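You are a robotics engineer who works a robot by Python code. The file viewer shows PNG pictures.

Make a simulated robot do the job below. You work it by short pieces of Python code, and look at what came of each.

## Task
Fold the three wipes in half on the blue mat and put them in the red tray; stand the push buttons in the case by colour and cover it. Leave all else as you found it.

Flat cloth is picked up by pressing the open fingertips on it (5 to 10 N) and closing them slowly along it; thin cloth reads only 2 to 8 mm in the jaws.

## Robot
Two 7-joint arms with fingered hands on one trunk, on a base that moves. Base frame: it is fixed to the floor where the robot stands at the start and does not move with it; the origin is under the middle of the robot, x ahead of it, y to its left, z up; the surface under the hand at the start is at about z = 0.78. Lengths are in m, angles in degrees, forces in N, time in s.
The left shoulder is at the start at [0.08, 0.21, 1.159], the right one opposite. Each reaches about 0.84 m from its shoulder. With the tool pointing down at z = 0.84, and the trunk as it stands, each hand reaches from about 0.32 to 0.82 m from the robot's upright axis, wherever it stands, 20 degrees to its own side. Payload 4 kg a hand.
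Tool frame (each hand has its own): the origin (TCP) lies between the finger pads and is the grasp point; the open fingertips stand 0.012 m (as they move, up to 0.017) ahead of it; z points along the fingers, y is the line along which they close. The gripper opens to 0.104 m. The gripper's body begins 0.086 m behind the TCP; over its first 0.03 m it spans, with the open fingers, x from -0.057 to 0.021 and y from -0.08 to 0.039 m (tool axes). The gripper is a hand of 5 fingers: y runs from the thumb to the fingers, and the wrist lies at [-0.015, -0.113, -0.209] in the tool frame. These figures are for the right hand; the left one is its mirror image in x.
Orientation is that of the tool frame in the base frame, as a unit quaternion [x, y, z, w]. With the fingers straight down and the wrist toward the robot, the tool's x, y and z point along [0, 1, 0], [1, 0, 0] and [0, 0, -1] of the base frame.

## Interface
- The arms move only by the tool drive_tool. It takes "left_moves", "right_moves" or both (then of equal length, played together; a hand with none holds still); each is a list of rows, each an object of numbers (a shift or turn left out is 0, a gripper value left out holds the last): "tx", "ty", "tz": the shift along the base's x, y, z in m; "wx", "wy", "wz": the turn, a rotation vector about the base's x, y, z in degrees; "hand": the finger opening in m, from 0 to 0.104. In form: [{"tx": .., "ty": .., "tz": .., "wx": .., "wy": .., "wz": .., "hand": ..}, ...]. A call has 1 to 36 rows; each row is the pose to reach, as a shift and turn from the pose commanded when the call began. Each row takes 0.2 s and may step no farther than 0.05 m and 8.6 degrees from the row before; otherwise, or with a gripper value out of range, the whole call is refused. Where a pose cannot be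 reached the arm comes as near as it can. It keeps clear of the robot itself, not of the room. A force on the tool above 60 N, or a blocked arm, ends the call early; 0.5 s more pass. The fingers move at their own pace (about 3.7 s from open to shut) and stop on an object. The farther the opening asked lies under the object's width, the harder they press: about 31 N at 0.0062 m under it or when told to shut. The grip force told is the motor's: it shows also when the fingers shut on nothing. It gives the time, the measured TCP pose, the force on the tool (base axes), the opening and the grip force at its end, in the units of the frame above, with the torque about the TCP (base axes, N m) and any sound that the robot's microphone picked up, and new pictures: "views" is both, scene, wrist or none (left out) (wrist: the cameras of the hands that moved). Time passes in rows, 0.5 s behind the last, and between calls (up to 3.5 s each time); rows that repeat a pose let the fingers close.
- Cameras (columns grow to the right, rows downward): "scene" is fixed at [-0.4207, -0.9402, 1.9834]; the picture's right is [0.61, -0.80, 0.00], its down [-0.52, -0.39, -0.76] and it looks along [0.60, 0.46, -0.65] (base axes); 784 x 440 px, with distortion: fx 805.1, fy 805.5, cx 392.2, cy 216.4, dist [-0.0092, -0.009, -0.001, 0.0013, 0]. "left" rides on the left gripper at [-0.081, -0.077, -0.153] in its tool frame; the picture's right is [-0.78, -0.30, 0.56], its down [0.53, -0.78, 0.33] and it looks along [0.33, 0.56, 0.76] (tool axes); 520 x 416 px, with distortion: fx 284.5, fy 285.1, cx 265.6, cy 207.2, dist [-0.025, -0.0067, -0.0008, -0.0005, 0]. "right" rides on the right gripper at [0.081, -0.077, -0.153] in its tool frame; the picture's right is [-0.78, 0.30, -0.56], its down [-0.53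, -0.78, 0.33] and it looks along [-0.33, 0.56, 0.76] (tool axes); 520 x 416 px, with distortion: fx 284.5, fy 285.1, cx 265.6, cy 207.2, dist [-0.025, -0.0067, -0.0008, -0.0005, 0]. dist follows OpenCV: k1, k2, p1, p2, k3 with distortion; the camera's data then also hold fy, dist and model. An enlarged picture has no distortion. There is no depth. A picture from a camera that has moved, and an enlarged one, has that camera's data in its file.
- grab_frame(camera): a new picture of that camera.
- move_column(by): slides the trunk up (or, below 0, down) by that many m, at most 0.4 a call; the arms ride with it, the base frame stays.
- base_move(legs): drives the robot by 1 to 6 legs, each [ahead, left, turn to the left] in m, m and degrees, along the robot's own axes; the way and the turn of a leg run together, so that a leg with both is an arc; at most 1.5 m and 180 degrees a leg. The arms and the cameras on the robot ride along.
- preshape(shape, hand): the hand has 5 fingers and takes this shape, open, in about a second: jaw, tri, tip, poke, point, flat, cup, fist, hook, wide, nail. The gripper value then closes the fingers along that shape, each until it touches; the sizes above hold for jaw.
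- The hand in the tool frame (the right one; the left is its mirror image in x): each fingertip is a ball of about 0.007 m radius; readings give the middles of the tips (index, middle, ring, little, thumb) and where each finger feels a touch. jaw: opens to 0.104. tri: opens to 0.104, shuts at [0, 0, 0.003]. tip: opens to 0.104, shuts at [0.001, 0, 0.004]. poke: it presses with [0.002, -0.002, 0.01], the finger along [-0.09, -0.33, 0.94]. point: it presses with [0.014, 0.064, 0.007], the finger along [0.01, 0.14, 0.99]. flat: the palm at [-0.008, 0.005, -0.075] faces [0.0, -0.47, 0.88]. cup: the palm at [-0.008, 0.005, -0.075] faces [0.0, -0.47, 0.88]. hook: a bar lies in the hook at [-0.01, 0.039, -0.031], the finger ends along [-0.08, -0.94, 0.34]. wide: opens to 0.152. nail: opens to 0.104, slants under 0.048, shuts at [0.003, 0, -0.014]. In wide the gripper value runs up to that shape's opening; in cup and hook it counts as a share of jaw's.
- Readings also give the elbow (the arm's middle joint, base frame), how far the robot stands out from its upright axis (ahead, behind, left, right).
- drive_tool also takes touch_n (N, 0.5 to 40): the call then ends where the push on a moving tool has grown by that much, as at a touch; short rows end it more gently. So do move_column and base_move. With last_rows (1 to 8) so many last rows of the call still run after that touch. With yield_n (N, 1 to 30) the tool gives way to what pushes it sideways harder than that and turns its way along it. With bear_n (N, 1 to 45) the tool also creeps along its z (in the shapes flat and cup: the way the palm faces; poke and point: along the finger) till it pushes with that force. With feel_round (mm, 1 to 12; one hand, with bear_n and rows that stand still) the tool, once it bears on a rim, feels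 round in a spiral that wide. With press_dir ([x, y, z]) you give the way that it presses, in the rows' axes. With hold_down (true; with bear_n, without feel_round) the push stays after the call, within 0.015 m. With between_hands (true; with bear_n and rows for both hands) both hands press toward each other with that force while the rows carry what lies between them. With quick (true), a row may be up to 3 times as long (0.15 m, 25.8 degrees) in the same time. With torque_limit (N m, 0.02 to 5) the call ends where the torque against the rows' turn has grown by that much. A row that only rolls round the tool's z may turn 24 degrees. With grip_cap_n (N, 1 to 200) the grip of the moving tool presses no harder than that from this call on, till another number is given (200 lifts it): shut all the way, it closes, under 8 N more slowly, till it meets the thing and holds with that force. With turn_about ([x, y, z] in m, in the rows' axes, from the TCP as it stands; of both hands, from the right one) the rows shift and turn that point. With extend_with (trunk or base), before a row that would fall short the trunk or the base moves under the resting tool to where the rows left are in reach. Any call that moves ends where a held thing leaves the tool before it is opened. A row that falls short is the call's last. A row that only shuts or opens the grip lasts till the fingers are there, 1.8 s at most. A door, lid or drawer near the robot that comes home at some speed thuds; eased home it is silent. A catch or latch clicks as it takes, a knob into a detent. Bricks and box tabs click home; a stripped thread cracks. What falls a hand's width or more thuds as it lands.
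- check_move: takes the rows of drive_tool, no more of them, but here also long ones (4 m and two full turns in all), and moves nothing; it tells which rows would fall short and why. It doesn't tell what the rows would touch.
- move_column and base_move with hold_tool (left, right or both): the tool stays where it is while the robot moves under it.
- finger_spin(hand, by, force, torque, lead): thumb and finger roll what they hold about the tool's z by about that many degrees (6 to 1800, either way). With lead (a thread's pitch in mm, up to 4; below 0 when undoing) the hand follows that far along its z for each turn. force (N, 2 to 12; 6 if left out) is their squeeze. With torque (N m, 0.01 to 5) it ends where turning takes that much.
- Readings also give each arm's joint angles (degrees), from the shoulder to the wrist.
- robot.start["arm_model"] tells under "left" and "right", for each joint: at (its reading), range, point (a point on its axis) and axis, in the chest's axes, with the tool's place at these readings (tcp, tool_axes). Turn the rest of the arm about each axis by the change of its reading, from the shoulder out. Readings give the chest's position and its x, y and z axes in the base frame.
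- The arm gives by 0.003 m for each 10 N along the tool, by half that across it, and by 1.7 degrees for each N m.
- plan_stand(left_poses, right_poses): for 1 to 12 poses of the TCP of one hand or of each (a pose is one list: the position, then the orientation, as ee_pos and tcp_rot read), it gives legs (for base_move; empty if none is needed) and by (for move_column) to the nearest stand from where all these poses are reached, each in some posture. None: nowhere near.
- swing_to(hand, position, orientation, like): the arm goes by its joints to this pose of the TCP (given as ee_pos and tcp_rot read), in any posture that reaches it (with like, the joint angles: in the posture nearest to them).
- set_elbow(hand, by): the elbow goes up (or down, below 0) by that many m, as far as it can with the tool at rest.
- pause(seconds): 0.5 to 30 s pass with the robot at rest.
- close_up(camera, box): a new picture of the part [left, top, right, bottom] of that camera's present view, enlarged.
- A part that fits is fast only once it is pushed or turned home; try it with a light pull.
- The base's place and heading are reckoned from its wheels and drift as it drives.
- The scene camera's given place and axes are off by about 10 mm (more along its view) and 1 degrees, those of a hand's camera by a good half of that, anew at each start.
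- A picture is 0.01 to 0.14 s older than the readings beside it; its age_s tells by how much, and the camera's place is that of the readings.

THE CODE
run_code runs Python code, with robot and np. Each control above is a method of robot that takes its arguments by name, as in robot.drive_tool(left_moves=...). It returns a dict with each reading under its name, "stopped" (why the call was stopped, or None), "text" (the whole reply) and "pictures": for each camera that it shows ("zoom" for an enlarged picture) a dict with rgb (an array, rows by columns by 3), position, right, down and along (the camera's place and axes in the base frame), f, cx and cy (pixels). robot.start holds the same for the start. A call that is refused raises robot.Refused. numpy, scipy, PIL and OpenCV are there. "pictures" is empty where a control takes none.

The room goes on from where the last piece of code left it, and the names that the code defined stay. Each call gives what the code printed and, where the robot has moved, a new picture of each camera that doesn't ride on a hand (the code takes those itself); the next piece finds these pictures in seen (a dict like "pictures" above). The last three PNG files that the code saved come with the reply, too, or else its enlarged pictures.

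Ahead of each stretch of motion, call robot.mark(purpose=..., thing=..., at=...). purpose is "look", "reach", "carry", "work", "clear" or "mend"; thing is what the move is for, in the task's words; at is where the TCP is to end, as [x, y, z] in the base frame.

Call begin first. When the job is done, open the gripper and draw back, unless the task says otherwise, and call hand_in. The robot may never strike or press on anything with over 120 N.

Request:
begin()

```text
The code runs in /workdir/runs/start0.
t: 0.0
left_ee_pos: [0.4279, 0.0144, 1.0365]
left_tcp_rot: [0.707, 0.707, 0.0, -0.001]
left_force: [0.0, 0.0, 0.0]
left_torque: [0.0, 0.0, 0.0]
left_finger_gap: 0.1037
left_grasp_force: 0.1
left_shape: jaw
left_fingertips: [[-0.0061, 0.0586, 0.0024], [0.0109, 0.0592, 0.0039], [0.0279, 0.06, 0.0001], [0.0436, 0.0568, -0.0191], [-0.0001, -0.0596, 0.0017]]
left_joint angles: [-79.1, 68.9, 50.4, 111.1, -68.1, -97.8, -14.9]
left_elbow: [0.117, -0.063, 1.039]
right_ee_pos: [0.4143, -0.3566, 0.9375]
right_tcp_rot: [0.706, 0.708, -0.001, 0.0]
right_force: [0.0, 0.0, 0.0]
right_torque: [0.0, 0.0, 0.0]
right_finger_gap: 0.1037
right_grasp_force: 0.1
right_shape: jaw
right_fingertips: [[0.0056, 0.0573, 0.003], [-0.011, 0.0588, 0.0038], [-0.0278, 0.0594, -0.0001], [-0.0425, 0.057, -0.0192], [0.0005, -0.0591, 0.0017]]
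right_joint angles: [80.1, 41.9, -53.7, 118.7, 46.4, -97.8, 3.2]
right_elbow: [0.097, -0.402, 0.928]
trunk travel left (down, up): [-0.534, 0.306]
robot x, y, heading: [0.0021, 0.0063, 0.0]
stands out: [0.5, 0.27, 0.29, 0.48]
chest position: [0.002, -0.0019, 1.1587]
chest axes: [[1.0, 0.0, -0.0017], [0.0, 1.0, 0.0016], [0.0017, -0.0016, 1.0]]
at 0 s; pictures: scene
```

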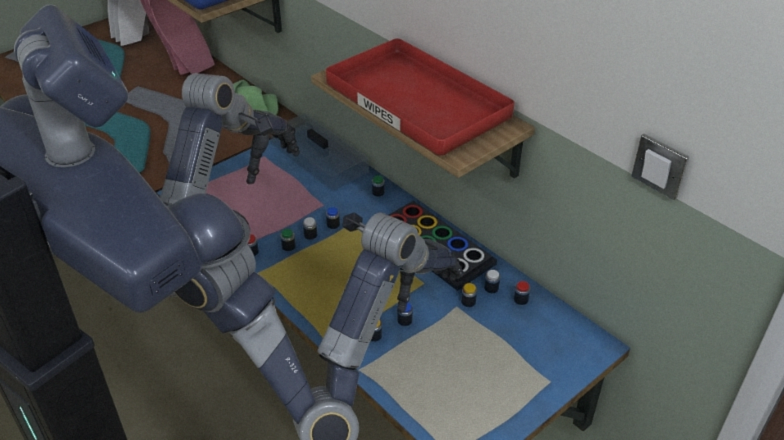

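```python
from PIL import Image
import cv2, json
print(robot.start.keys())
print({k:(v if k!='rgb' else v.shape) for k,v in robot.start['pictures']['scene'].items()})
def save(p,name): Image.fromarray(p['rgb']).save(name)
L0=robot.grab_frame(camera='left'); R0=robot.grab_frame(camera='right')
print(L0['text']); print(L0['pictures'].keys())
save(L0['pictures']['left'],'l0.png'); save(R0['pictures']['right'],'r0.png')
z=robot.close_up(camera='scene',box=[340,150,560,330])
print(z['text']); save(z['pictures']['zoom'],'z0.png')
print({k:(v if k!='rgb' else v.shape) for k,v in z['pictures']['zoom'].items()})
print(robot.start['arm_model'])
```

```text
dict_keys(['stopped', 'text', 't', 'left_ee_pos', 'left_tcp_rot', 'left_force', 'left_torque', 'left_finger_gap', 'left_grasp_force', 'left_shape', 'left_fingertips', 'left_joint angles', 'left_elbow', 'right_ee_pos', 'right_tcp_rot', 'right_force', 'right_torque', 'right_finger_gap', 'right_grasp_force', 'right_shape', 'right_fingertips', 'right_joint angles', 'right_elbow', 'trunk travel left (down, up)', 'robot x, y, heading', 'stands out', 'chest position', 'chest axes', 'pictures', 'arm_model'])
{'position': array([-0.4207, -0.9402,  1.9834]), 'right': array([ 0.6054, -0.7959,  0.    ]), 'down': array([-0.5188, -0.3946, -0.7584]), 'along': array([ 0.6036,  0.4591, -0.6518]), 'f': 805.1, 'cx': 392.2, 'cy': 216.4, 'fy': 805.5, 'dist': array([-0.0092, -0.009 , -0.001 ,  0.0013,  0.    ]), 'model': 'radial', 'age_s': 0.078, 'rgb': (440, 784, 3)}
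taken
dict_keys(['left'])
2.46 times; it has an f, cx and cy of its own
{'position': array([-0.4207, -0.9402,  1.9834]), 'right': array([ 0.6054, -0.7959,  0.    ]), 'down': array([-0.5188, -0.3946, -0.7584]), 'along': array([ 0.6036,  0.4591, -0.6518]), 'f': 1982.6, 'cx': 249.6, 'cy': 163.4, 'age_s': 0.078, 'rgb': (443, 784, 3)}
{'left': {'at': [-79.13, 68.87, 50.42, 111.13, -68.09, -97.78, -14.95], 'range': [[-107.0, 107.0], [-66.0, 124.0], [-147.0, 147.0], [2.0, 147.0], [-164.0, 164.0], [-115.0, 115.0], [-172.0, 172.0]], 'point': [[0.0779, 0.212, 0.0699], [0.078, 0.2119, -0.0001], [0.0939, 0.1294, -0.0324], [0.115, -0.0615, -0.1196], [0.1714, -0.0192, -0.0515], [0.3105, 0.0331, 0.0883], [0.3527, 0.033, 0.0325]], 'axis': [[-0.0017, 0.0016, 1.0], [-0.982, -0.1886, -0.0014], [-0.1766, 0.9166, 0.3586], [-0.5746, -0.3918, 0.7185], [-0.6818, -0.2565, -0.6851], [0.2056, -0.9659, 0.1571], [-0.6033, 0.0013, 0.7975]], 'slides': [False, False, False, False, False, False, False], 'tcp': [0.4243, 0.0178, -0.1207], 'tool_axes': [[0.0001, 1.0, -0.0015], [1.0, -0.0001, 0.0019], [0.0019, -0.0015, -1.0]]}, 'right': {'at': [80.06, 41.93, -53.75, 118.71, 46.44, -97.81, 3.16], 'range': [[-107.0, 107.0], [-66.0, 124.0], [-147.0, 147.0], [2.0, 147.0], [-164.0, 164.0], [-115.0, 115.0], [-172.0, 172.0]], 'point': [[0.0779, -0.208, 0.0706], [0.078, -0.2081, 0.0006], [0.0885, -0.2674, -0.0663], [0.0956, -0.4, -0.2302], [0.1531, -0.38, -0.1533], [0.2972, -0.3679, -0.0094], [0.3395, -0.368, -0.0653]], 'axis': [[0.0017, -0.0016, -1.0], [-0.985, -0.1726, -0.0014], [0.1166, -0.6594, -0.7427], [-0.4798, -0.6921, 0.5392], [0.7067, 0.0593, 0.705], [0.0461, -0.9982, 0.0378], [0.6034, -0.0023, -0.7974]], 'slides': [False, False, False, False, False, False, False], 'tcp': [0.4111, -0.3536, -0.2185], 'tool_axes':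 [[-0.0021, 1.0, -0.0045], [1.0, 0.0021, 0.002], [0.002, -0.0045, -1.0]]}}
at 0 s; pictures: l0.png, r0.png, z0.png
```

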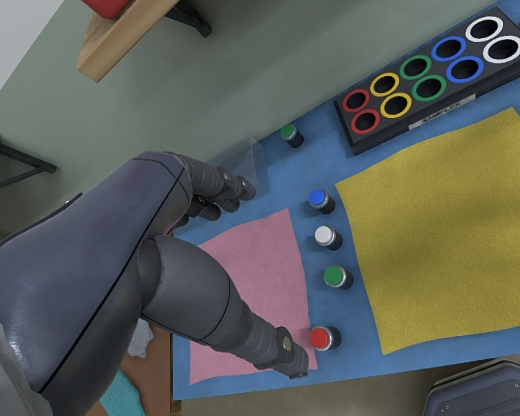

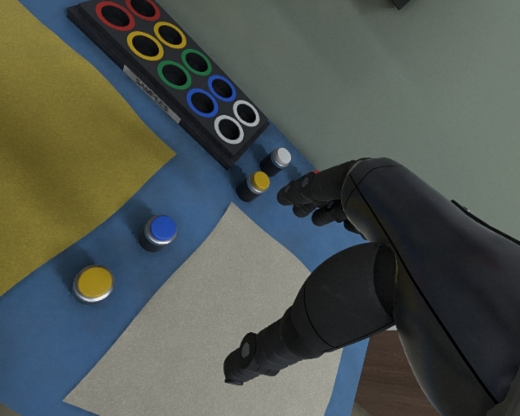

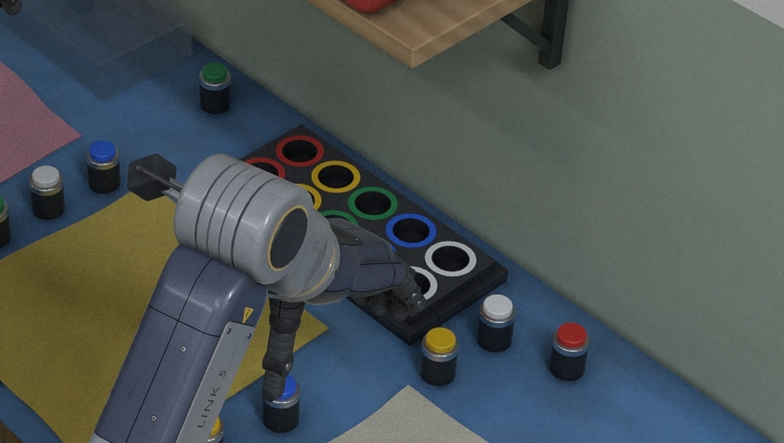

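```python
def zoom(cam,box,name):
    z=robot.close_up(camera=cam,box=box); p=z['pictures']['zoom']; save(p,name); return p
Z1=zoom('scene',[260,100,410,210],'z1.png')
Z2=zoom('scene',[300,20,560,190],'z2.png')
Z3=zoom('scene',[180,130,440,350],'z3.png')
```

```text
at 0 s; pictures: z1.png, z2.png, z3.png
```

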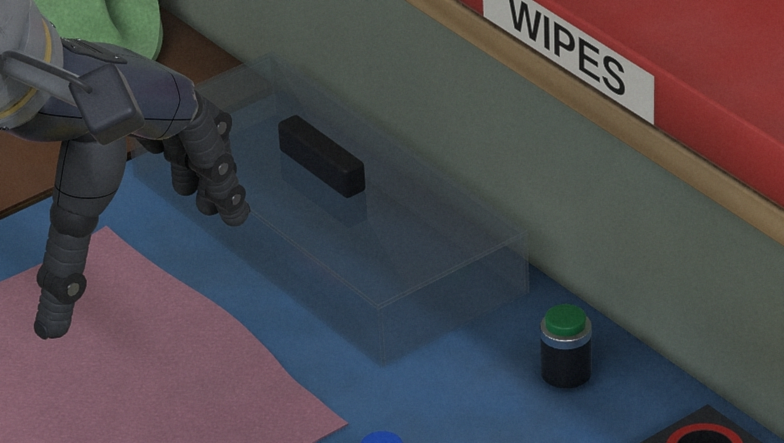

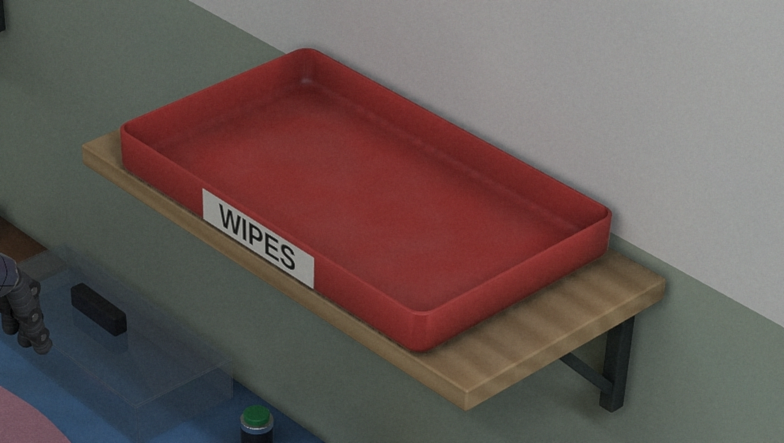

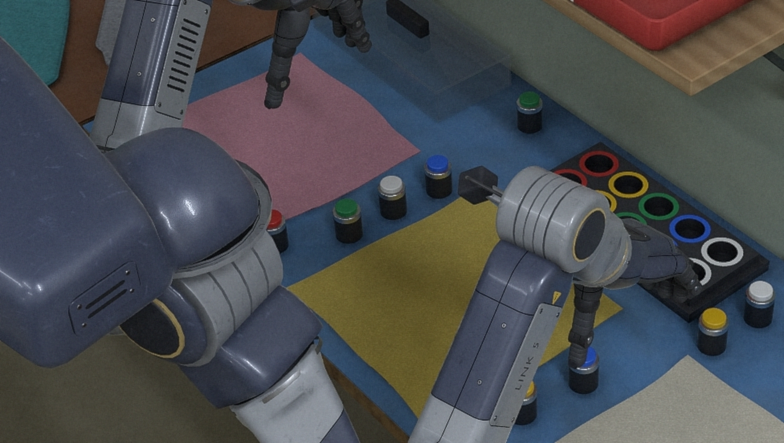

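```python
ZL1=zoom('left',[320,0,520,170],'zl1.png')
ZL2=zoom('left',[180,100,360,260],'zl2.png')
ZR1=zoom('right',[50,0,330,230],'zr1.png')
```

```text
at 0 s; pictures: zl1.png, zl2.png, zr1.png
```

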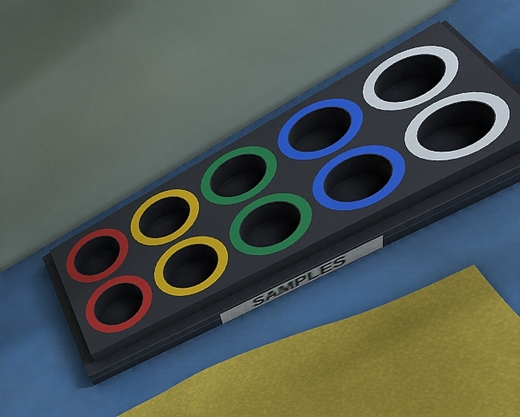

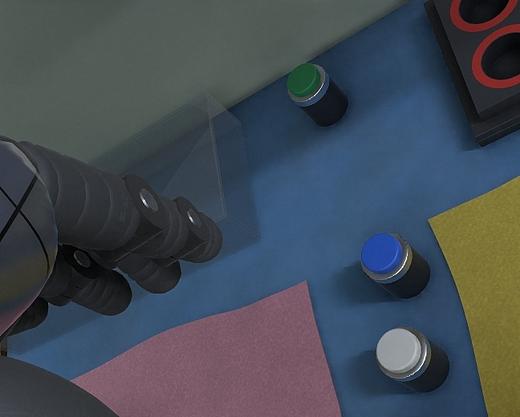

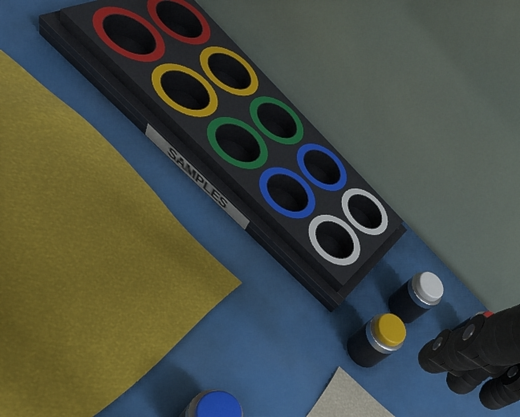

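```python
from scipy.spatial.transform import Rotation as Rot
from scipy.optimize import least_squares
np.set_printoptions(precision=4,suppress=True,linewidth=160)
def camR(p): return np.array([p['right'],p['down'],p['along']],float)
def Kof(p): return np.array([[p['f'],0,p['cx']],[0,p.get('fy',p['f']),p['cy']],[0,0,1.]])
def norm_xy(p,uv):
    uv=np.array(uv,float).reshape(-1,1,2)
    d=np.array(p['dist'],float) if p.get('dist') is not None else np.zeros(5)
    return cv2.undistortPoints(uv,Kof(p),d).reshape(-1,2)
def ray(p,uv):
    n=norm_xy(p,uv)[0]; d=np.array([n[0],n[1],1.])@camR(p); return np.array(p['position'],float),d/np.linalg.norm(d)
def onz(p,uv,z):
    o,d=ray(p,uv); return o+d*(z-o[2])/d[2]
def proj(p,X):
    X=np.array(X,float).reshape(-1,3); Xc=(X-p['position'])@camR(p).T
    d=np.array(p['dist'],float) if p.get('dist') is not None else np.zeros(5)
    uv,_=cv2.projectPoints(Xc,np.zeros(3),np.zeros(3),Kof(p),d); return uv.reshape(-1,2)
def tri(obs):
    A=np.zeros((3,3));b=np.zeros(3);rs=[ray(p,uv) for p,uv in obs]
    for o,d in rs:
        M=np.eye(3)-np.outer(d,d);A+=M;b+=M@o
    X=np.linalg.solve(A,b)
    return X,[round(float(np.linalg.norm((np.eye(3)-np.outer(d,d))@(X-o))),4) for o,d in rs]
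S0=robot.start['pictures']['scene']; l0=L0['pictures']['left']; r0=R0['pictures']['right']
Z0=z['pictures']['zoom']
print('yellow far right corner',tri([(ZL1,(474,265)),(ZR1,(241,284)),(Z0,(328,328))]))
print('white far ring',tri([(ZL1,(411,77)),(ZR1,(364,211)),(Z0,(450,258))]))
print('blue far ring',tri([(ZL1,(321,127)),(ZR1,(322,167)),(Z0,(411,230))]))
print('red far ring',tri([(ZL1,(97,256)),(ZR1,(180,17)),(Z0,(300,151))]))
print('red near ring',tri([(ZL1,(119,304)),(ZR1,(129,34))]))
print('white near ring',tri([(ZL1,(457,126)),(ZR1,(334,240))]))
print('green btn',tri([(ZL2,(305,78)),(Z0,(215,71))]))
print('blue btn',tri([(ZL2,(381,252)),(Z0,(102,149))]))
print('yellow btn',tri([(ZR1,(390,328)),(Z0,(440,337))]))
print('pink corner',tri([(ZL2,(307,281)),(Z0,(81,135))]))
print('white corner',tri([(ZR1,(340,367)),(Z0,(409,385))]))
print('shelf corner', tri([(l0,(77,68)),(Z2,(83,146))]))
```

```text
yellow far right corner (array([ 0.5641, -0.2707,  0.7691]), [0.0029, 0.0038, 0.0064])
white far ring (array([ 0.6822, -0.3189,  0.792 ]), [0.0021, 0.002, 0.004])
blue far ring (array([ 0.6933, -0.2708,  0.7907]), [0.0019, 0.0018, 0.0037])
red far ring (array([ 0.7276, -0.1223,  0.7853]), [0.0033, 0.0022, 0.0033])
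red near ring (array([ 0.67  , -0.1129,  0.7901]), [0.0005, 0.0005])
white near ring (array([ 0.6328, -0.3102,  0.7887]), [0.0003, 0.0003])
green btn (array([0.7662, 0.006 , 0.7943]), [0.0026, 0.0026])
blue btn (array([0.6001, 0.0128, 0.8015]), [0.0061, 0.0061])
yellow btn (array([ 0.5756, -0.3755,  0.8157]), [0.0044, 0.0044])
pink corner (array([0.6439, 0.0805, 0.7549]), [0.0066, 0.0066])
white corner (array([ 0.5478, -0.3653,  0.7761]), [0.0045, 0.0045])
shelf corner (array([0.6174, 0.0643, 1.1341]), [0.0079, 0.0079])
at 0 s; pictures: none, as the robot has not moved
```

```python
Z4=zoom('scene',[340,270,640,440],'z4.png')
ZL3=zoom('left',[160,160,420,400],'zl3.png')
ZR2=zoom('right',[0,150,360,416],'zr2.png')
for n,p,uvs in [('white',Z4,[])]:
    pass
print('white', [onz(r0,uv,0.78) for uv in [(232,202),(63,401)]], [onz(S0,uv,0.78) for uv in [(457,307),(361,371),(550,382)]])
print('yellow', [onz(l0,uv,0.78) for uv in [(335,184),(383,354),(514,108)]], onz(r0,(176,154),0.78))
print('pink', [onz(l0,uv,0.78) for uv in [(289,209),(318,369),(190,384)]], onz(S0,(266,156),0.78), onz(S0,(324,206),0.78))
print('table',[onz(S0,uv,0.78) for uv in [(629,348),(530,432),(360,370),(205,185)]], [onz(l0,uv,0.78) for uv in [(173,401),(519,357)]])
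```

```text
white [array([ 0.5396, -0.3627,  0.78  ]), array([ 0.2919, -0.306 ,  0.78  ])] [array([ 0.5489, -0.3678,  0.78  ]), array([ 0.3042, -0.3152,  0.78  ]), array([ 0.4961, -0.6097,  0.78  ])]
yellow [array([ 0.6075, -0.0179,  0.78  ]), array([0.3597, 0.0361, 0.78  ]), array([ 0.5529, -0.2638,  0.78  ])] [ 0.5528 -0.2711  0.78  ]
pink [array([0.6169, 0.073 , 0.78  ]), array([0.3719, 0.1276, 0.78  ]), array([0.4243, 0.3748, 0.78  ])] [0.6868 0.3009 0.78  ] [0.6271 0.0563 0.78  ]
table [array([ 0.6601, -0.6914,  0.78  ]), array([ 0.3789, -0.6347,  0.78  ]), array([ 0.3049, -0.3122,  0.78  ]), array([0.5131, 0.3358, 0.78  ])] [array([0.4099, 0.4239, 0.78  ]), array([ 0.3099, -0.0911,  0.78  ])]
at 0 s; pictures: z4.png, zl3.png, zr2.png
```

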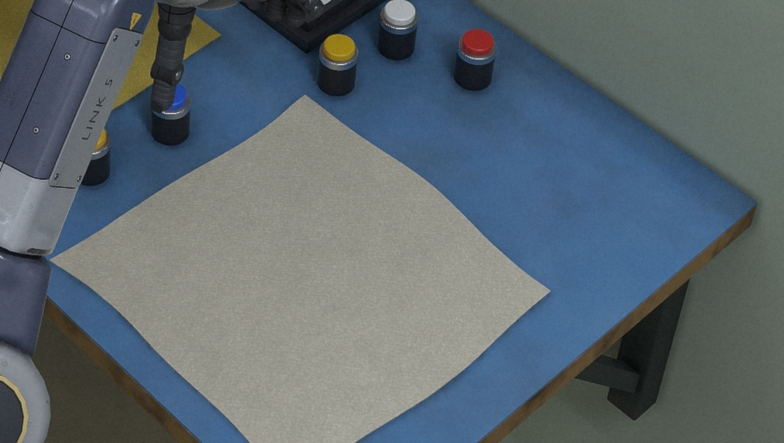

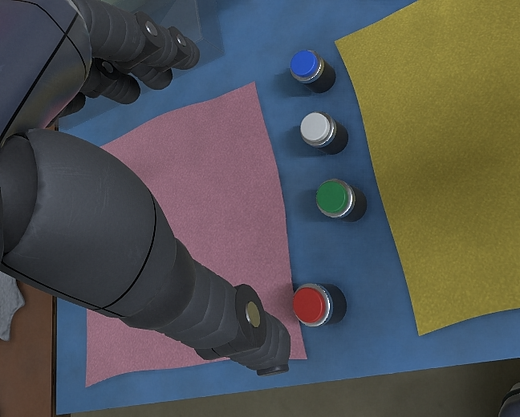

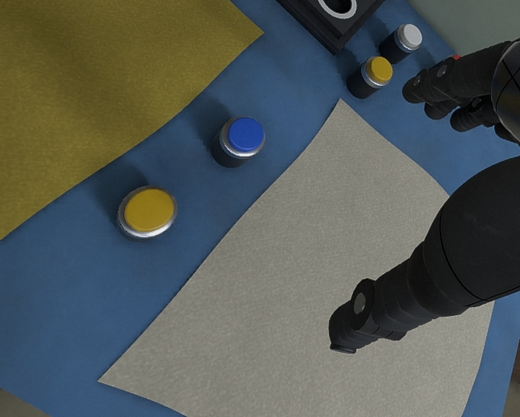

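```python
def zoom_at(cam,p,X,half_m=0.04,name=None,minpx=None):
    uv=proj(p,X)[0]; dist=np.dot(np.array(X)-p['position'],p['along'])
    H,W=p['rgb'].shape[:2]
    h=max(half_m/dist*p['f'],H/12); w=h*W/H
    b=[uv[0]-w,uv[1]-h,uv[0]+w,uv[1]+h]
    if b[0]<0: b[2]-=b[0]; b[0]=0
    if b[1]<0: b[3]-=b[1]; b[1]=0
    if b[2]>W: b[0]-=b[2]-W; b[2]=W
    if b[3]>H: b[1]-=b[3]-H; b[3]=H
    b=[int(round(max(x,0))) for x in b]
    q=robot.close_up(camera=cam,box=b)['pictures']['zoom']
    if name: save(q,name)
    return q
def cmask(rgb,c):
    im=cv2.GaussianBlur(rgb,(0,0),1.0)
    hsv=cv2.cvtColor(im,cv2.COLOR_RGB2HSV).astype(int); h,s,v=hsv[...,0],hsv[...,1],hsv[...,2]
    if c=='red': m=((h<8)|(h>170))&(s>110)&(v>55)
    if c=='yellow': m=(h>15)&(h<32)&(s>120)&(v>75)
    if c=='green': m=(h>55)&(h<88)&(s>95)&(v>45)
    if c=='blue': m=(h>107)&(h<122)&(s>150)&(v>80)
    if c=='white': m=(s<45)&(v>100)
    return m.astype(np.uint8)
def backproj(p,uv,z):
    n=norm_xy(p,uv); d=np.c_[n,np.ones(len(n))]@camR(p); o=np.array(p['position'])
    return o+d*((z-o[2])/d[:,2])[:,None]
def circfit(P):
    A=np.c_[2*P[:,0],2*P[:,1],np.ones(len(P))]; b=(P[:,:2]**2).sum(1)
    s=np.linalg.lstsq(A,b,rcond=None)[0]; r=np.sqrt(s[2]+s[0]**2+s[1]**2)
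    return s[:2],r,np.std(np.linalg.norm(P[:,:2]-s[:2],axis=1))
def ring_obs(q,X,c):
    m=cmask(q['rgb'],c)
    cs,_=cv2.findContours(m,cv2.RETR_EXTERNAL,cv2.CHAIN_APPROX_NONE)
    best=None
    for k in cs:
        if len(k)<60: continue
        P=backproj(q,k[:,0,:].astype(float),X[2]); cc,r,sd=circfit(P)
        d=np.linalg.norm(cc-X[:2])
        if 0.015<r<0.028 and sd<0.0012 and d<0.022 and (best is None or d<best[0]): best=(d,cc,r,sd)
    return best
cols=['red','yellow','green','blue','white']
rings0={}
for i,c in enumerate(cols):
    rings0[c+'_n']=np.array([0.670,-0.113,0.79])+i/4*np.array([0.6328-0.670,-0.3102+0.113,0])
    rings0[c+'_f']=rings0[c+'_n']+np.array([0.048,-0.009,0])
OBS=[]  # (cam, picture meta, pointname, normalised xy, sigma in rad)
def meta(p): return {k:v for k,v in p.items() if k!='rgb'}
def addobs(cam,p,name,uv,sig):
    OBS.append((cam,meta(p),name,norm_xy(p,uv)[0],sig))
for cam,p in [('left',l0),('right',r0),('scene',S0)]:
    for n,X in rings0.items():
        Xg=X.copy()
        if cam=='scene': Xg=Xg+np.array([0.008,-0.012,0])
        q=zoom_at(cam,p,Xg)
        b=ring_obs(q,Xg,n.split('_')[0])
        print(cam,n,None if b is None else (b[1],round(b[2],4),round(b[3],5)))
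        if b: addobs(cam,q,'ring_'+n,proj(q,[*b[1],Xg[2]])[0],0.0006 if cam!='scene' else 0.0003)
```

```text
left red_n (array([ 0.6705, -0.1123]), np.float64(0.0229), np.float64(0.0001))
left red_f (array([ 0.7199, -0.1216]), np.float64(0.0229), np.float64(0.00011))
left yellow_n (array([ 0.6609, -0.1614]), np.float64(0.023), np.float64(0.0001))
left yellow_f (array([ 0.7103, -0.1708]), np.float64(0.023), np.float64(0.00012))
left green_n (array([ 0.6515, -0.2106]), np.float64(0.0229), np.float64(0.0001))
left green_f (array([ 0.7008, -0.22  ]), np.float64(0.023), np.float64(0.00011))
left blue_n (array([ 0.642 , -0.2597]), np.float64(0.0228), np.float64(0.0001))
left blue_f (array([ 0.6912, -0.2691]), np.float64(0.0228), np.float64(0.0001))
left white_n (array([ 0.6326, -0.3084]), np.float64(0.0228), np.float64(0.00045))
left white_f (array([ 0.6817, -0.3181]), np.float64(0.023), np.float64(0.00011))
right red_n (array([ 0.6713, -0.1133]), np.float64(0.0229), np.float64(0.0001))
right red_f None
right yellow_n (array([ 0.6617, -0.1625]), np.float64(0.0231), np.float64(9e-05))
right yellow_f (array([ 0.7108, -0.1725]), np.float64(0.023), np.float64(0.00011))
right green_n (array([ 0.6521, -0.2118]), np.float64(0.023), np.float64(9e-05))
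right green_f (array([ 0.7012, -0.2217]), np.float64(0.023), np.float64(0.00011))
right blue_n (array([ 0.6425, -0.2611]), np.float64(0.0229), np.float64(0.0001))
right blue_f (array([ 0.6917, -0.271 ]), np.float64(0.0229), np.float64(0.00011))
right white_n (array([ 0.6328, -0.3107]), np.float64(0.0231), np.float64(9e-05))
right white_f (array([ 0.6822, -0.3205]), np.float64(0.0229), np.float64(0.00012))
scene red_n None
scene red_f (array([ 0.727 , -0.1256]), np.float64(0.0223), np.float64(0.00014))
scene yellow_n None
scene yellow_f (array([ 0.7175, -0.1733]), np.float64(0.0222), np.float64(0.00015))
scene green_n None
scene green_f (array([ 0.7081, -0.221 ]), np.float64(0.0224), np.float64(0.00014))
scene blue_n None
scene blue_f (array([ 0.6987, -0.2688]), np.float64(0.0222), np.float64(0.00013))
scene white_n None
scene white_f (array([ 0.6892, -0.3165]), np.float64(0.0221), np.float64(0.00014))
at 0 s; pictures: 041_zoom.png, 042_zoom.png, 043_zoom.png
```

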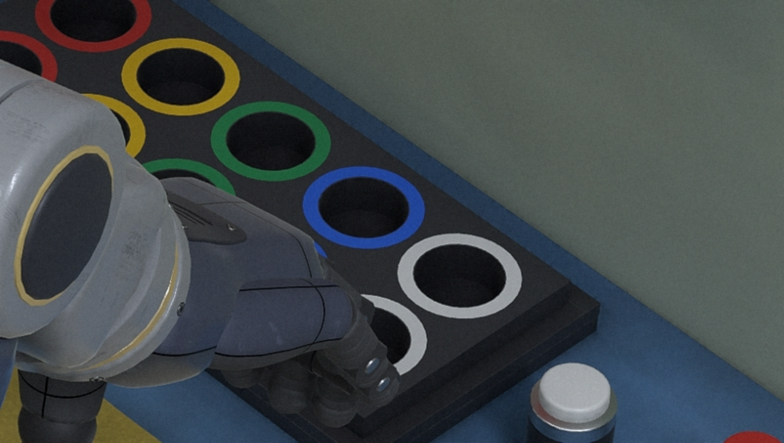

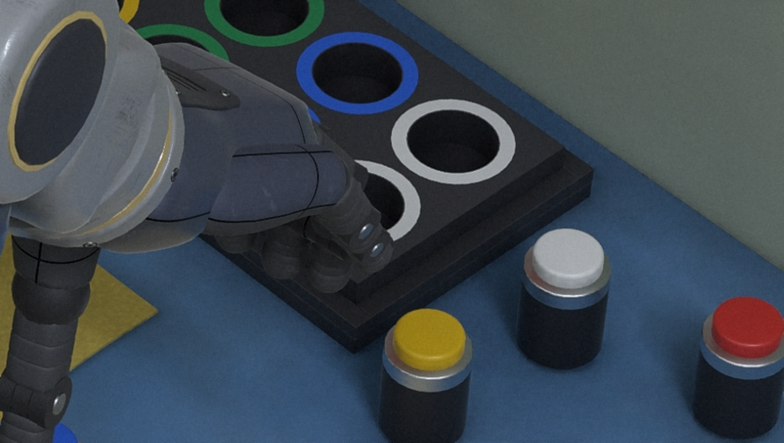

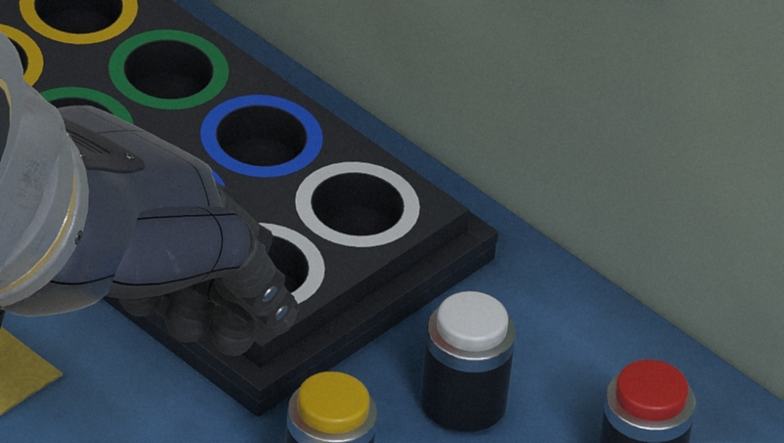

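```python
def cap_obs(q,X,c,tol=0.03):
    m=cmask(q['rgb'],c)
    m=cv2.morphologyEx(m,cv2.MORPH_OPEN,np.ones((7,7),np.uint8))
    cs,_=cv2.findContours(m,cv2.RETR_EXTERNAL,cv2.CHAIN_APPROX_NONE)
    dist=np.dot(np.array(X)-q['position'],q['along']); best=None
    for k in cs:
        if len(k)<30: continue
        hull=cv2.convexHull(k); M=cv2.moments(hull)
        if M['m00']<=0: continue
        uv=np.array([M['m10'],M['m01']])/M['m00']; r=np.sqrt(M['m00']/np.pi)*dist/q['f']
        P=onz(q,uv,X[2]); d=np.linalg.norm(P[:2]-X[:2]); sol=cv2.contourArea(k)/M['m00']
        if 0.008<r<0.016 and d<tol and (best is None or d<best[0]): best=(d,uv,P,r,sol)
    return best
zc=0.81
btn0={'red_L':onz(l0,(320,338),zc),'green_L':onz(l0,(334,276),zc),'white_L':onz(l0,(324,235),zc),'blue_L':onz(l0,(317,198),zc),'green_B':onz(l0,(289,131),zc),
      'yellow_M':onz(r0,(94,281),zc),'blue_M':onz(r0,(162,228),zc),'yellow_R':onz(r0,(260,181),zc),'white_R':onz(r0,(283,157),zc),'red_R':onz(S0,(522,286),zc)}
print(btn0)
vis={'left':['red_L','green_L','white_L','blue_L','green_B'],'right':['yellow_M','blue_M','yellow_R','white_R'],'scene':['green_L','white_L','blue_L','green_B','yellow_R','white_R','red_R']}
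tiles=[]
for cam,p in [('left',l0),('right',r0),('scene',S0)]:
    for n in vis[cam]:
        Xg=btn0[n].copy()
        q=zoom_at(cam,p,Xg)
        b=cap_obs(q,Xg,n.split('_')[0])
        print(cam,n,None if b is None else (b[2],round(b[3],4),round(b[4],3)))
        if b:
            addobs(cam,q,'btn_'+n,b[1],0.002 if cam!='scene' else 0.0006)
            im=q['rgb'].copy(); u,v=b[1].round().astype(int); cv2.circle(im,(u,v),3,(255,0,255),-1)
            im=cv2.copyMakeBorder(im,100,100,100,100,cv2.BORDER_CONSTANT); tiles.append(im[v:v+200,u:u+200])
while len(tiles)%6: tiles.append(np.zeros((200,200,3),np.uint8))
Image.fromarray(np.vstack([np.hstack(tiles[i:i+6]) for i in range(0,len(tiles),6)])).save('tiles.png')
```

```text
{'red_L': array([0.4025, 0.0951, 0.81  ]), 'green_L': array([0.4657, 0.0421, 0.81  ]), 'white_L': array([0.5256, 0.0293, 0.81  ]), 'blue_L': array([0.5855, 0.0132, 0.81  ]), 'green_B': array([0.7406, 0.0014, 0.81  ]), 'yellow_M': array([ 0.3783, -0.2754,  0.81  ]), 'blue_M': array([ 0.4484, -0.3005,  0.81  ]), 'yellow_R': array([ 0.5721, -0.3766,  0.81  ]), 'white_R': array([ 0.6349, -0.3949,  0.81  ]), 'red_R': array([ 0.6529, -0.4549,  0.81  ])}
left red_L (array([0.4026, 0.096 , 0.81  ]), np.float64(0.013), 0.992)
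left green_L (array([0.4669, 0.0429, 0.81  ]), np.float64(0.0126), 0.99)
left white_L (array([0.5248, 0.0291, 0.81  ]), np.float64(0.0139), 0.923)
left blue_L (array([0.5871, 0.0129, 0.81  ]), np.float64(0.0121), 0.991)
left green_B (array([0.7457, 0.0043, 0.81  ]), np.float64(0.0117), 0.988)
right yellow_M (array([ 0.3778, -0.2763,  0.81  ]), np.float64(0.0137), 0.989)
right blue_M (array([ 0.449 , -0.3014,  0.81  ]), np.float64(0.0126), 0.982)
right yellow_R (array([ 0.5734, -0.3776,  0.81  ]), np.float64(0.0116), 0.986)
right white_R (array([ 0.6351, -0.3957,  0.81  ]), np.float64(0.012), 0.949)
scene green_L (array([0.482, 0.035, 0.81 ]), np.float64(0.011), 0.986)
scene white_L (array([0.5402, 0.0216, 0.81  ]), np.float64(0.011), 0.982)
scene blue_L (array([0.5986, 0.0046, 0.81  ]), np.float64(0.011), 0.988)
scene green_B (array([ 0.7522, -0.0058,  0.81  ]), np.float64(0.0108), 0.987)
scene yellow_R (array([ 0.583 , -0.3738,  0.81  ]), np.float64(0.0114), 0.988)
scene white_R (array([ 0.6442, -0.3915,  0.81  ]), np.float64(0.0118), 0.961)
scene red_R (array([ 0.6534, -0.4568,  0.81  ]), np.float64(0.0113), 0.989)
at 0 s; pictures: tiles.png
```

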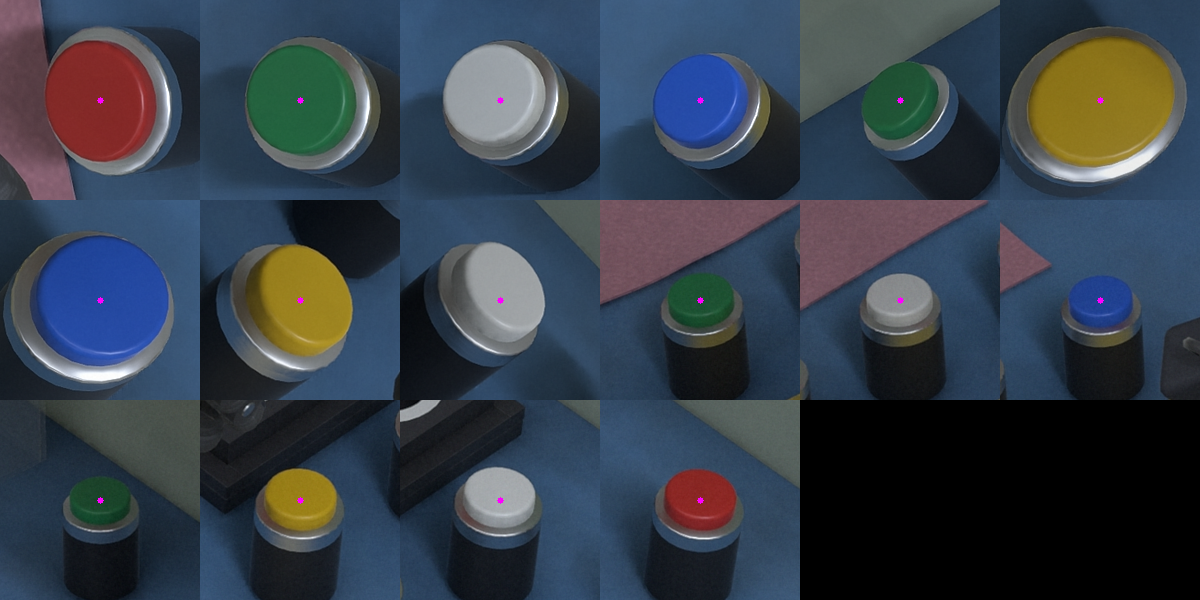

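```python
for cam,p,n,uv in [('left',ZL1,'cl_yel_fr',(474,265)),('right',ZR1,'cl_yel_fr',(241.5,284)),('scene',Z0,'cl_yel_fr',(328,328)),
   ('left',ZL2,'cl_pink_fr',(307,281)),('scene',Z1,'cl_pink_fr',(348,424)),('left',ZL2,'cl_yel_fl',(429,219)),
   ('right',ZR1,'cl_wh_fl',(340,367)),('scene',Z4,'cl_wh_fl',(305,95)),('right',ZR2,'cl_wh_nl',(97,381)),('scene',Z4,'cl_wh_nl',(50,259)),
   ('scene',Z4,'cl_wh_fr',(550,291)),('left',ZL3,'cl_yel_nl',(420,335)),('left',ZL3,'cl_pink_nr',(307,359)),('left',ZL3,'cl_pink_nl',(85,387)),('scene',Z1,'cl_pink_fl',(106,226)),
   ('left',l0,'x_shelf_fl',(77,68)),('scene',Z2,'x_shelf_fl',(83,146))]:
    addobs(cam,p,n,uv,0.002 if cam!='scene' else 0.0006)
OBS=[o for o in OBS if not (o[0]=='left' and o[2] in('btn_white_L','ring_white_n'))]
CAL={c:np.zeros(6) for c in ['scene','left','right']}
def corr(p,cam,cal=None):
    c=CAL[cam] if cal is None else cal
    R=camR(p); U,_,Vt=np.linalg.svd(R); R=U@Vt
    R2=Rot.from_rotvec(c[3:]).as_matrix().T@R
    q=dict(p); q['position']=np.array(p['position'])+c[:3]@R; q['right'],q['down'],q['along']=R2; return q
ZG={'ring':0.79,'btn':0.81,'cl':0.775}
ZPRIOR={}
def bundle(verbose=True):
    names=sorted({o[2] for o in OBS}); cams=['scene','left','right']; gs=list(ZG)
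    x0=[CAL[c] for c in cams]+[[ZG[g] for g in gs]]
    idx={};k=18+len(gs)
    for n in names:
        ob=[o for o in OBS if o[2]==n]; g=n.split('_')[0]
        def rr(o):
            p=corr(o[1],o[0]); d=np.array([*o[3],1])@camR(p); return p['position'],d/np.linalg.norm(d)
        if g in ZG:
            o,d=rr(ob[0]); X=o+d*(ZG[g]-o[2])/d[2]; x0.append(X[:2]); idx[n]=(k,g); k+=2
        else:
            A=np.zeros((3,3));b=np.zeros(3)
            for oo in ob:
                o,d=rr(oo);M=np.eye(3)-np.outer(d,d);A+=M;b+=M@o
            x0.append(np.linalg.solve(A,b)); idx[n]=(k,None); k+=3
    x0=np.concatenate(x0)
    def pt(x,n):
        k,g=idx[n]
        return x[k:k+3] if g is None else np.array([x[k],x[k+1],x[18+gs.index(g)]])
    pre=[]
    for o in OBS:
        U,_,Vt=np.linalg.svd(camR(o[1])); pre.append((U@Vt,np.array(o[1]['position'])))
    def res(x,det=False):
        r=[]; dR=[Rot.from_rotvec(x[6*i+3:6*i+6]).as_matrix().T for i in range(3)]
        for o,(R,t) in zip(OBS,pre):
            i=cams.index(o[0]); Xc=dR[i]@(R@(pt(x,o[2])-t)-x[6*i:6*i+3])
            r+=list((Xc[:2]/Xc[2]-o[3])/o[4])
        if det: return np.array(r).reshape(-1,2)
        r+=list(x[0:3]/[0.008,0.008,0.02])+list(x[3:6]/np.radians(0.7))
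        for i in (1,2): r+=list(x[6*i:6*i+3]/[0.004,0.004,0.007])+list(x[6*i+3:6*i+6]/np.radians(0.4))
        for g,(zz,s) in ZPRIOR.items(): r.append((x[18+gs.index(g)]-zz)/s)
        return np.array(r)
    s=least_squares(res,x0,loss='soft_l1',f_scale=2.0,x_scale=0.001)
    x=s.x
    for i,c in enumerate(cams): CAL[c]=x[6*i:6*i+6].copy()
    for i,g in enumerate(gs): ZG[g]=x[18+i]
    PT={n:pt(x,n).copy() for n in names}
    cov=np.linalg.pinv(s.jac.T@s.jac); sd=np.sqrt(np.diag(cov))
    if verbose:
        for i,c in enumerate(cams): print(c,CAL[c][:3]*1000,np.degrees(CAL[c][3:]),'sd',sd[6*i:6*i+3]*1000,np.degrees(sd[6*i+3:6*i+6]))
        print(ZG,sd[18:18+len(gs)]); rr=res(x,True); print('rms',np.sqrt((rr**2).mean()))
        for o,e in zip(OBS,rr):
            if np.abs(e).max()>2.5: print('  big',o[0],o[2],e)
    return PT,{n:sd[idx[n][0]:idx[n][0]+2] for n in names}
PT,SD=bundle()
for n in PT: print(n,PT[n],SD[n])
```

```text
scene [ -6.744    1.962  -10.1085] [ 0.0717 -0.2095 -0.2667] sd [ 6.3527  5.8065 18.3816] [0.189  0.226  0.2308]
left [ 1.396  -1.8838 -0.8335] [0.0326 0.2603 0.0378] sd [3.4116 3.1862 4.5975] [0.2742 0.2697 0.2557]
right [-0.7855 -1.1578 -0.5059] [ 0.4641 -0.1574 -0.0861] sd [3.1823 3.1786 4.6495] [0.2645 0.2404 0.2168]
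{'ring': np.float64(0.80405906211738), 'btn': np.float64(0.8208523744820111), 'cl': np.float64(0.7814343268985005)} [0.0068 0.0067 0.007 ]
rms 0.16383590603800455
btn_blue_L [0.5801 0.0066 0.8209] [0.0057 0.0044]
btn_blue_M [ 0.4466 -0.2974  0.8209] [0.0043 0.0035]
btn_green_B [ 0.7336 -0.0023  0.8209] [0.0076 0.0046]
btn_green_L [0.4636 0.036  0.8209] [0.0046 0.0046]
btn_red_L [0.4012 0.0876 0.8209] [0.0042 0.0052]
btn_red_R [ 0.6377 -0.4525  0.8209] [0.0065 0.0051]
btn_white_L [0.5219 0.0234 0.8209] [0.0053 0.0047]
btn_white_R [ 0.6276 -0.3875  0.8209] [0.0062 0.0044]
btn_yellow_M [ 0.3779 -0.2736  0.8209] [0.0039 0.0033]
btn_yellow_R [ 0.5671 -0.3701  0.8209] [0.0055 0.0042]
cl_pink_fl [0.6722 0.3161 0.7814] [0.0075 0.0081]
cl_pink_fr [0.6189 0.0683 0.7814] [0.0063 0.0051]
cl_pink_nl [0.4237 0.3699 0.7814] [0.005  0.0095]
cl_pink_nr [0.3718 0.1229 0.7814] [0.0043 0.0056]
cl_wh_fl [ 0.5417 -0.3586  0.7814] [0.0053 0.0041]
cl_wh_fr [ 0.4904 -0.6039  0.7814] [0.0052 0.0066]
cl_wh_nl [ 0.2941 -0.3028  0.7814] [0.0038 0.0034]
cl_yel_fl [ 0.6064 -0.0227  0.7814] [0.0061 0.0042]
cl_yel_fr [ 0.5544 -0.2674  0.7814] [0.0054 0.0035]
cl_yel_nl [0.3588 0.032  0.7814] [0.0041 0.0045]
ring_blue_f [ 0.6788 -0.2666  0.8041] [0.0067 0.0037]
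ring_blue_n [ 0.6314 -0.2574  0.8041] [0.0061 0.0035]
ring_green_f [ 0.688  -0.2191  0.8041] [0.0068 0.0035]
ring_green_n [ 0.6405 -0.2099  0.8041] [0.0062 0.0034]
ring_red_f [ 0.7064 -0.1241  0.8041] [0.007  0.0037]
ring_red_n [ 0.6588 -0.115   0.8041] [0.0064 0.0036]
ring_white_f [ 0.6697 -0.314   0.8041] [0.0066 0.0039]
ring_white_n [ 0.6222 -0.3049  0.8041] [0.006  0.0038]
ring_yellow_f [ 0.6972 -0.1717  0.8041] [0.0069 0.0035]
ring_yellow_n [ 0.6497 -0.1625  0.8041] [0.0063 0.0034]
x_shelf_fl [0.5983 0.0583 1.1414] [0.0068 0.0051]
at 0 s; pictures: none, as the robot has not moved
```

```python
cZ2=corr(Z2,'scene'); cZ4=corr(Z4,'scene'); cZ1=corr(Z1,'scene'); cS0=corr(S0,'scene'); cl0=corr(l0,'left'); cr0=corr(r0,'right')
zs=1.1414
sh=[onz(cZ2,uv,zs) for uv in [(83,146),(467,392),(667,278)]]
print('shelf',sh, np.degrees(np.arctan2(*(sh[0]-sh[1])[[0,1]])), np.linalg.norm(sh[0]-sh[1]),np.linalg.norm(sh[2]-sh[1]))
tb=[onz(cZ4,uv,0.781) for uv in [(757,203),(480,441),(47,296),(197,441),(472,0)]]
print('table',tb)
tl=[onz(corr(ZL3,'left'),uv,0.781) for uv in [(56,414),(519,358),(57,130)]]; print(tl)
print(np.degrees(np.arctan2(*(tl[0]-tb[3])[[0,1]])))
TH=np.radians(-11.5)
def T(X):
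    X=np.array(X,float); c,s=np.cos(TH),np.sin(TH); return np.array([c*X[0]+s*X[1],-s*X[0]+c*X[1],X[2]])
def B(X):
    X=np.array(X,float); c,s=np.cos(TH),np.sin(TH); return np.array([c*X[0]-s*X[1],s*X[0]+c*X[1],X[2]])
print('T shelf',[T(x) for x in sh]); print('T table',[T(x) for x in tb+tl])
for h in (0.03,0.035,0.04):
    print(h,'tray rim',[T(onz(cZ2,uv,zs+h)) for uv in [(116,127),(420,318),(616,211),(305,44)]])
print('tray bottom',[T(onz(cZ2,uv,zs)) for uv in [(120,168),(420,356),(612,250)]])
for n in PT: print(n,T(PT[n]))
print('cover bottom',[T(onz(cZ1,uv,0.781)) for uv in [(384,366),(528,292),(133,179)]])
for h in (0.035,0.04,0.045): print('cover top',h,[T(onz(cZ1,uv,0.781+h)) for uv in [(380,308),(525,234),(272,54)]])
Z5=zoom('scene',[0,0,330,186],'z5.png')
```

```text
shelf [array([0.5982, 0.0581, 1.1414]), array([ 0.5192, -0.3547,  1.1414]), array([ 0.7174, -0.3926,  1.1414])] 10.842387517968511 0.42036266316504184 0.20178824922792765
table [array([ 0.6565, -0.6859,  0.781 ]), array([ 0.3522, -0.6279,  0.781 ]), array([ 0.2679, -0.3221,  0.781 ]), array([ 0.2365, -0.4779,  0.781 ]), array([ 0.7135, -0.4073,  0.781 ])]
[array([0.4123, 0.4172, 0.781 ]), array([ 0.3271, -0.0197,  0.781 ]), array([0.7336, 0.3586, 0.781 ])]
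11.11239222555319
T shelf [array([0.5746, 0.1762, 1.1414]), array([ 0.5795, -0.2441,  1.1414]), array([ 0.7812, -0.2417,  1.1414])]
T table [array([ 0.7801, -0.5413,  0.781 ]), array([ 0.4703, -0.5451,  0.781 ]), array([ 0.3267, -0.2622,  0.781 ]), array([ 0.327 , -0.4211,  0.781 ]), array([ 0.7804, -0.2569,  0.781 ]), array([0.3208, 0.491 , 0.781 ]), array([0.3245, 0.0459, 0.781 ]), array([0.6474, 0.4976, 0.781 ])]
0.03 tray rim [array([0.5816, 0.1404, 1.1714]), array([ 0.5841, -0.1922,  1.1714]), array([ 0.7818, -0.1882,  1.1714]), array([0.7765, 0.1451, 1.1714])]
0.035 tray rim [array([0.5766, 0.1333, 1.1764]), array([ 0.5791, -0.1972,  1.1764]), array([ 0.7756, -0.1932,  1.1764]), array([0.7703, 0.1381, 1.1764])]
0.04 tray rim [array([0.5715, 0.1263, 1.1814]), array([ 0.574 , -0.2022,  1.1814]), array([ 0.7694, -0.1982,  1.1814]), array([0.7642, 0.131 , 1.1814])]
tray bottom [array([0.5767, 0.1315, 1.1414]), array([ 0.5836, -0.1945,  1.1414]), array([ 0.7782, -0.1917,  1.1414])]
btn_blue_L [0.5672 0.1221 0.8209]
btn_blue_M [ 0.497  -0.2023  0.8209]
btn_green_B [0.7194 0.144  0.8209]
btn_green_L [0.4471 0.1277 0.8209]
btn_red_L [0.3757 0.1658 0.8209]
btn_red_R [ 0.7151 -0.3163  0.8209]
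btn_white_L [0.5068 0.127  0.8209]
btn_white_R [ 0.6922 -0.2546  0.8209]
btn_yellow_M [ 0.4248 -0.1928  0.8209]
btn_yellow_R [ 0.6296 -0.2496  0.8209]
cl_pink_fl [0.5957 0.4438 0.7814]
cl_pink_fr [0.5928 0.1903 0.7814]
cl_pink_nl [0.3414 0.447  0.7814]
cl_pink_nr [0.3398 0.1946 0.7814]
cl_wh_fl [ 0.6023 -0.2434  0.7814]
cl_wh_fr [ 0.601  -0.494   0.7814]
cl_wh_nl [ 0.3485 -0.2381  0.7814]
cl_yel_fl [0.5987 0.0987 0.7814]
cl_yel_fr [ 0.5965 -0.1515  0.7814]
cl_yel_nl [0.3452 0.1029 0.7814]
ring_blue_f [ 0.7183 -0.1259  0.8041]
ring_blue_n [ 0.67   -0.1264  0.8041]
ring_green_f [ 0.7179 -0.0775  0.8041]
ring_green_n [ 0.6695 -0.078   0.8041]
ring_red_f [0.7169 0.0192 0.8041]
ring_red_n [0.6685 0.0186 0.8041]
ring_white_f [ 0.7189 -0.1742  0.8041]
ring_white_n [ 0.6705 -0.1747  0.8041]
ring_yellow_f [ 0.7174 -0.0292  0.8041]
ring_yellow_n [ 0.669  -0.0297  0.8041]
x_shelf_fl [0.5747 0.1764 1.1414]
cover bottom [array([0.642 , 0.2197, 0.781 ]), array([0.7527, 0.2194, 0.781 ]), array([0.6375, 0.4752, 0.781 ])]
cover top 0.035 [array([0.6482, 0.2289, 0.816 ]), array([0.7595, 0.2294, 0.816 ]), array([0.7602, 0.4891, 0.816 ])]
cover top 0.04 [array([0.6444, 0.2236, 0.821 ]), array([0.7552, 0.2241, 0.821 ]), array([0.756 , 0.4827, 0.821 ])]
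cover top 0.045 [array([0.6407, 0.2183, 0.826 ]), array([0.751 , 0.2189, 0.826 ]), array([0.7517, 0.4763, 0.826 ])]
at 0 s; pictures: z5.png
```

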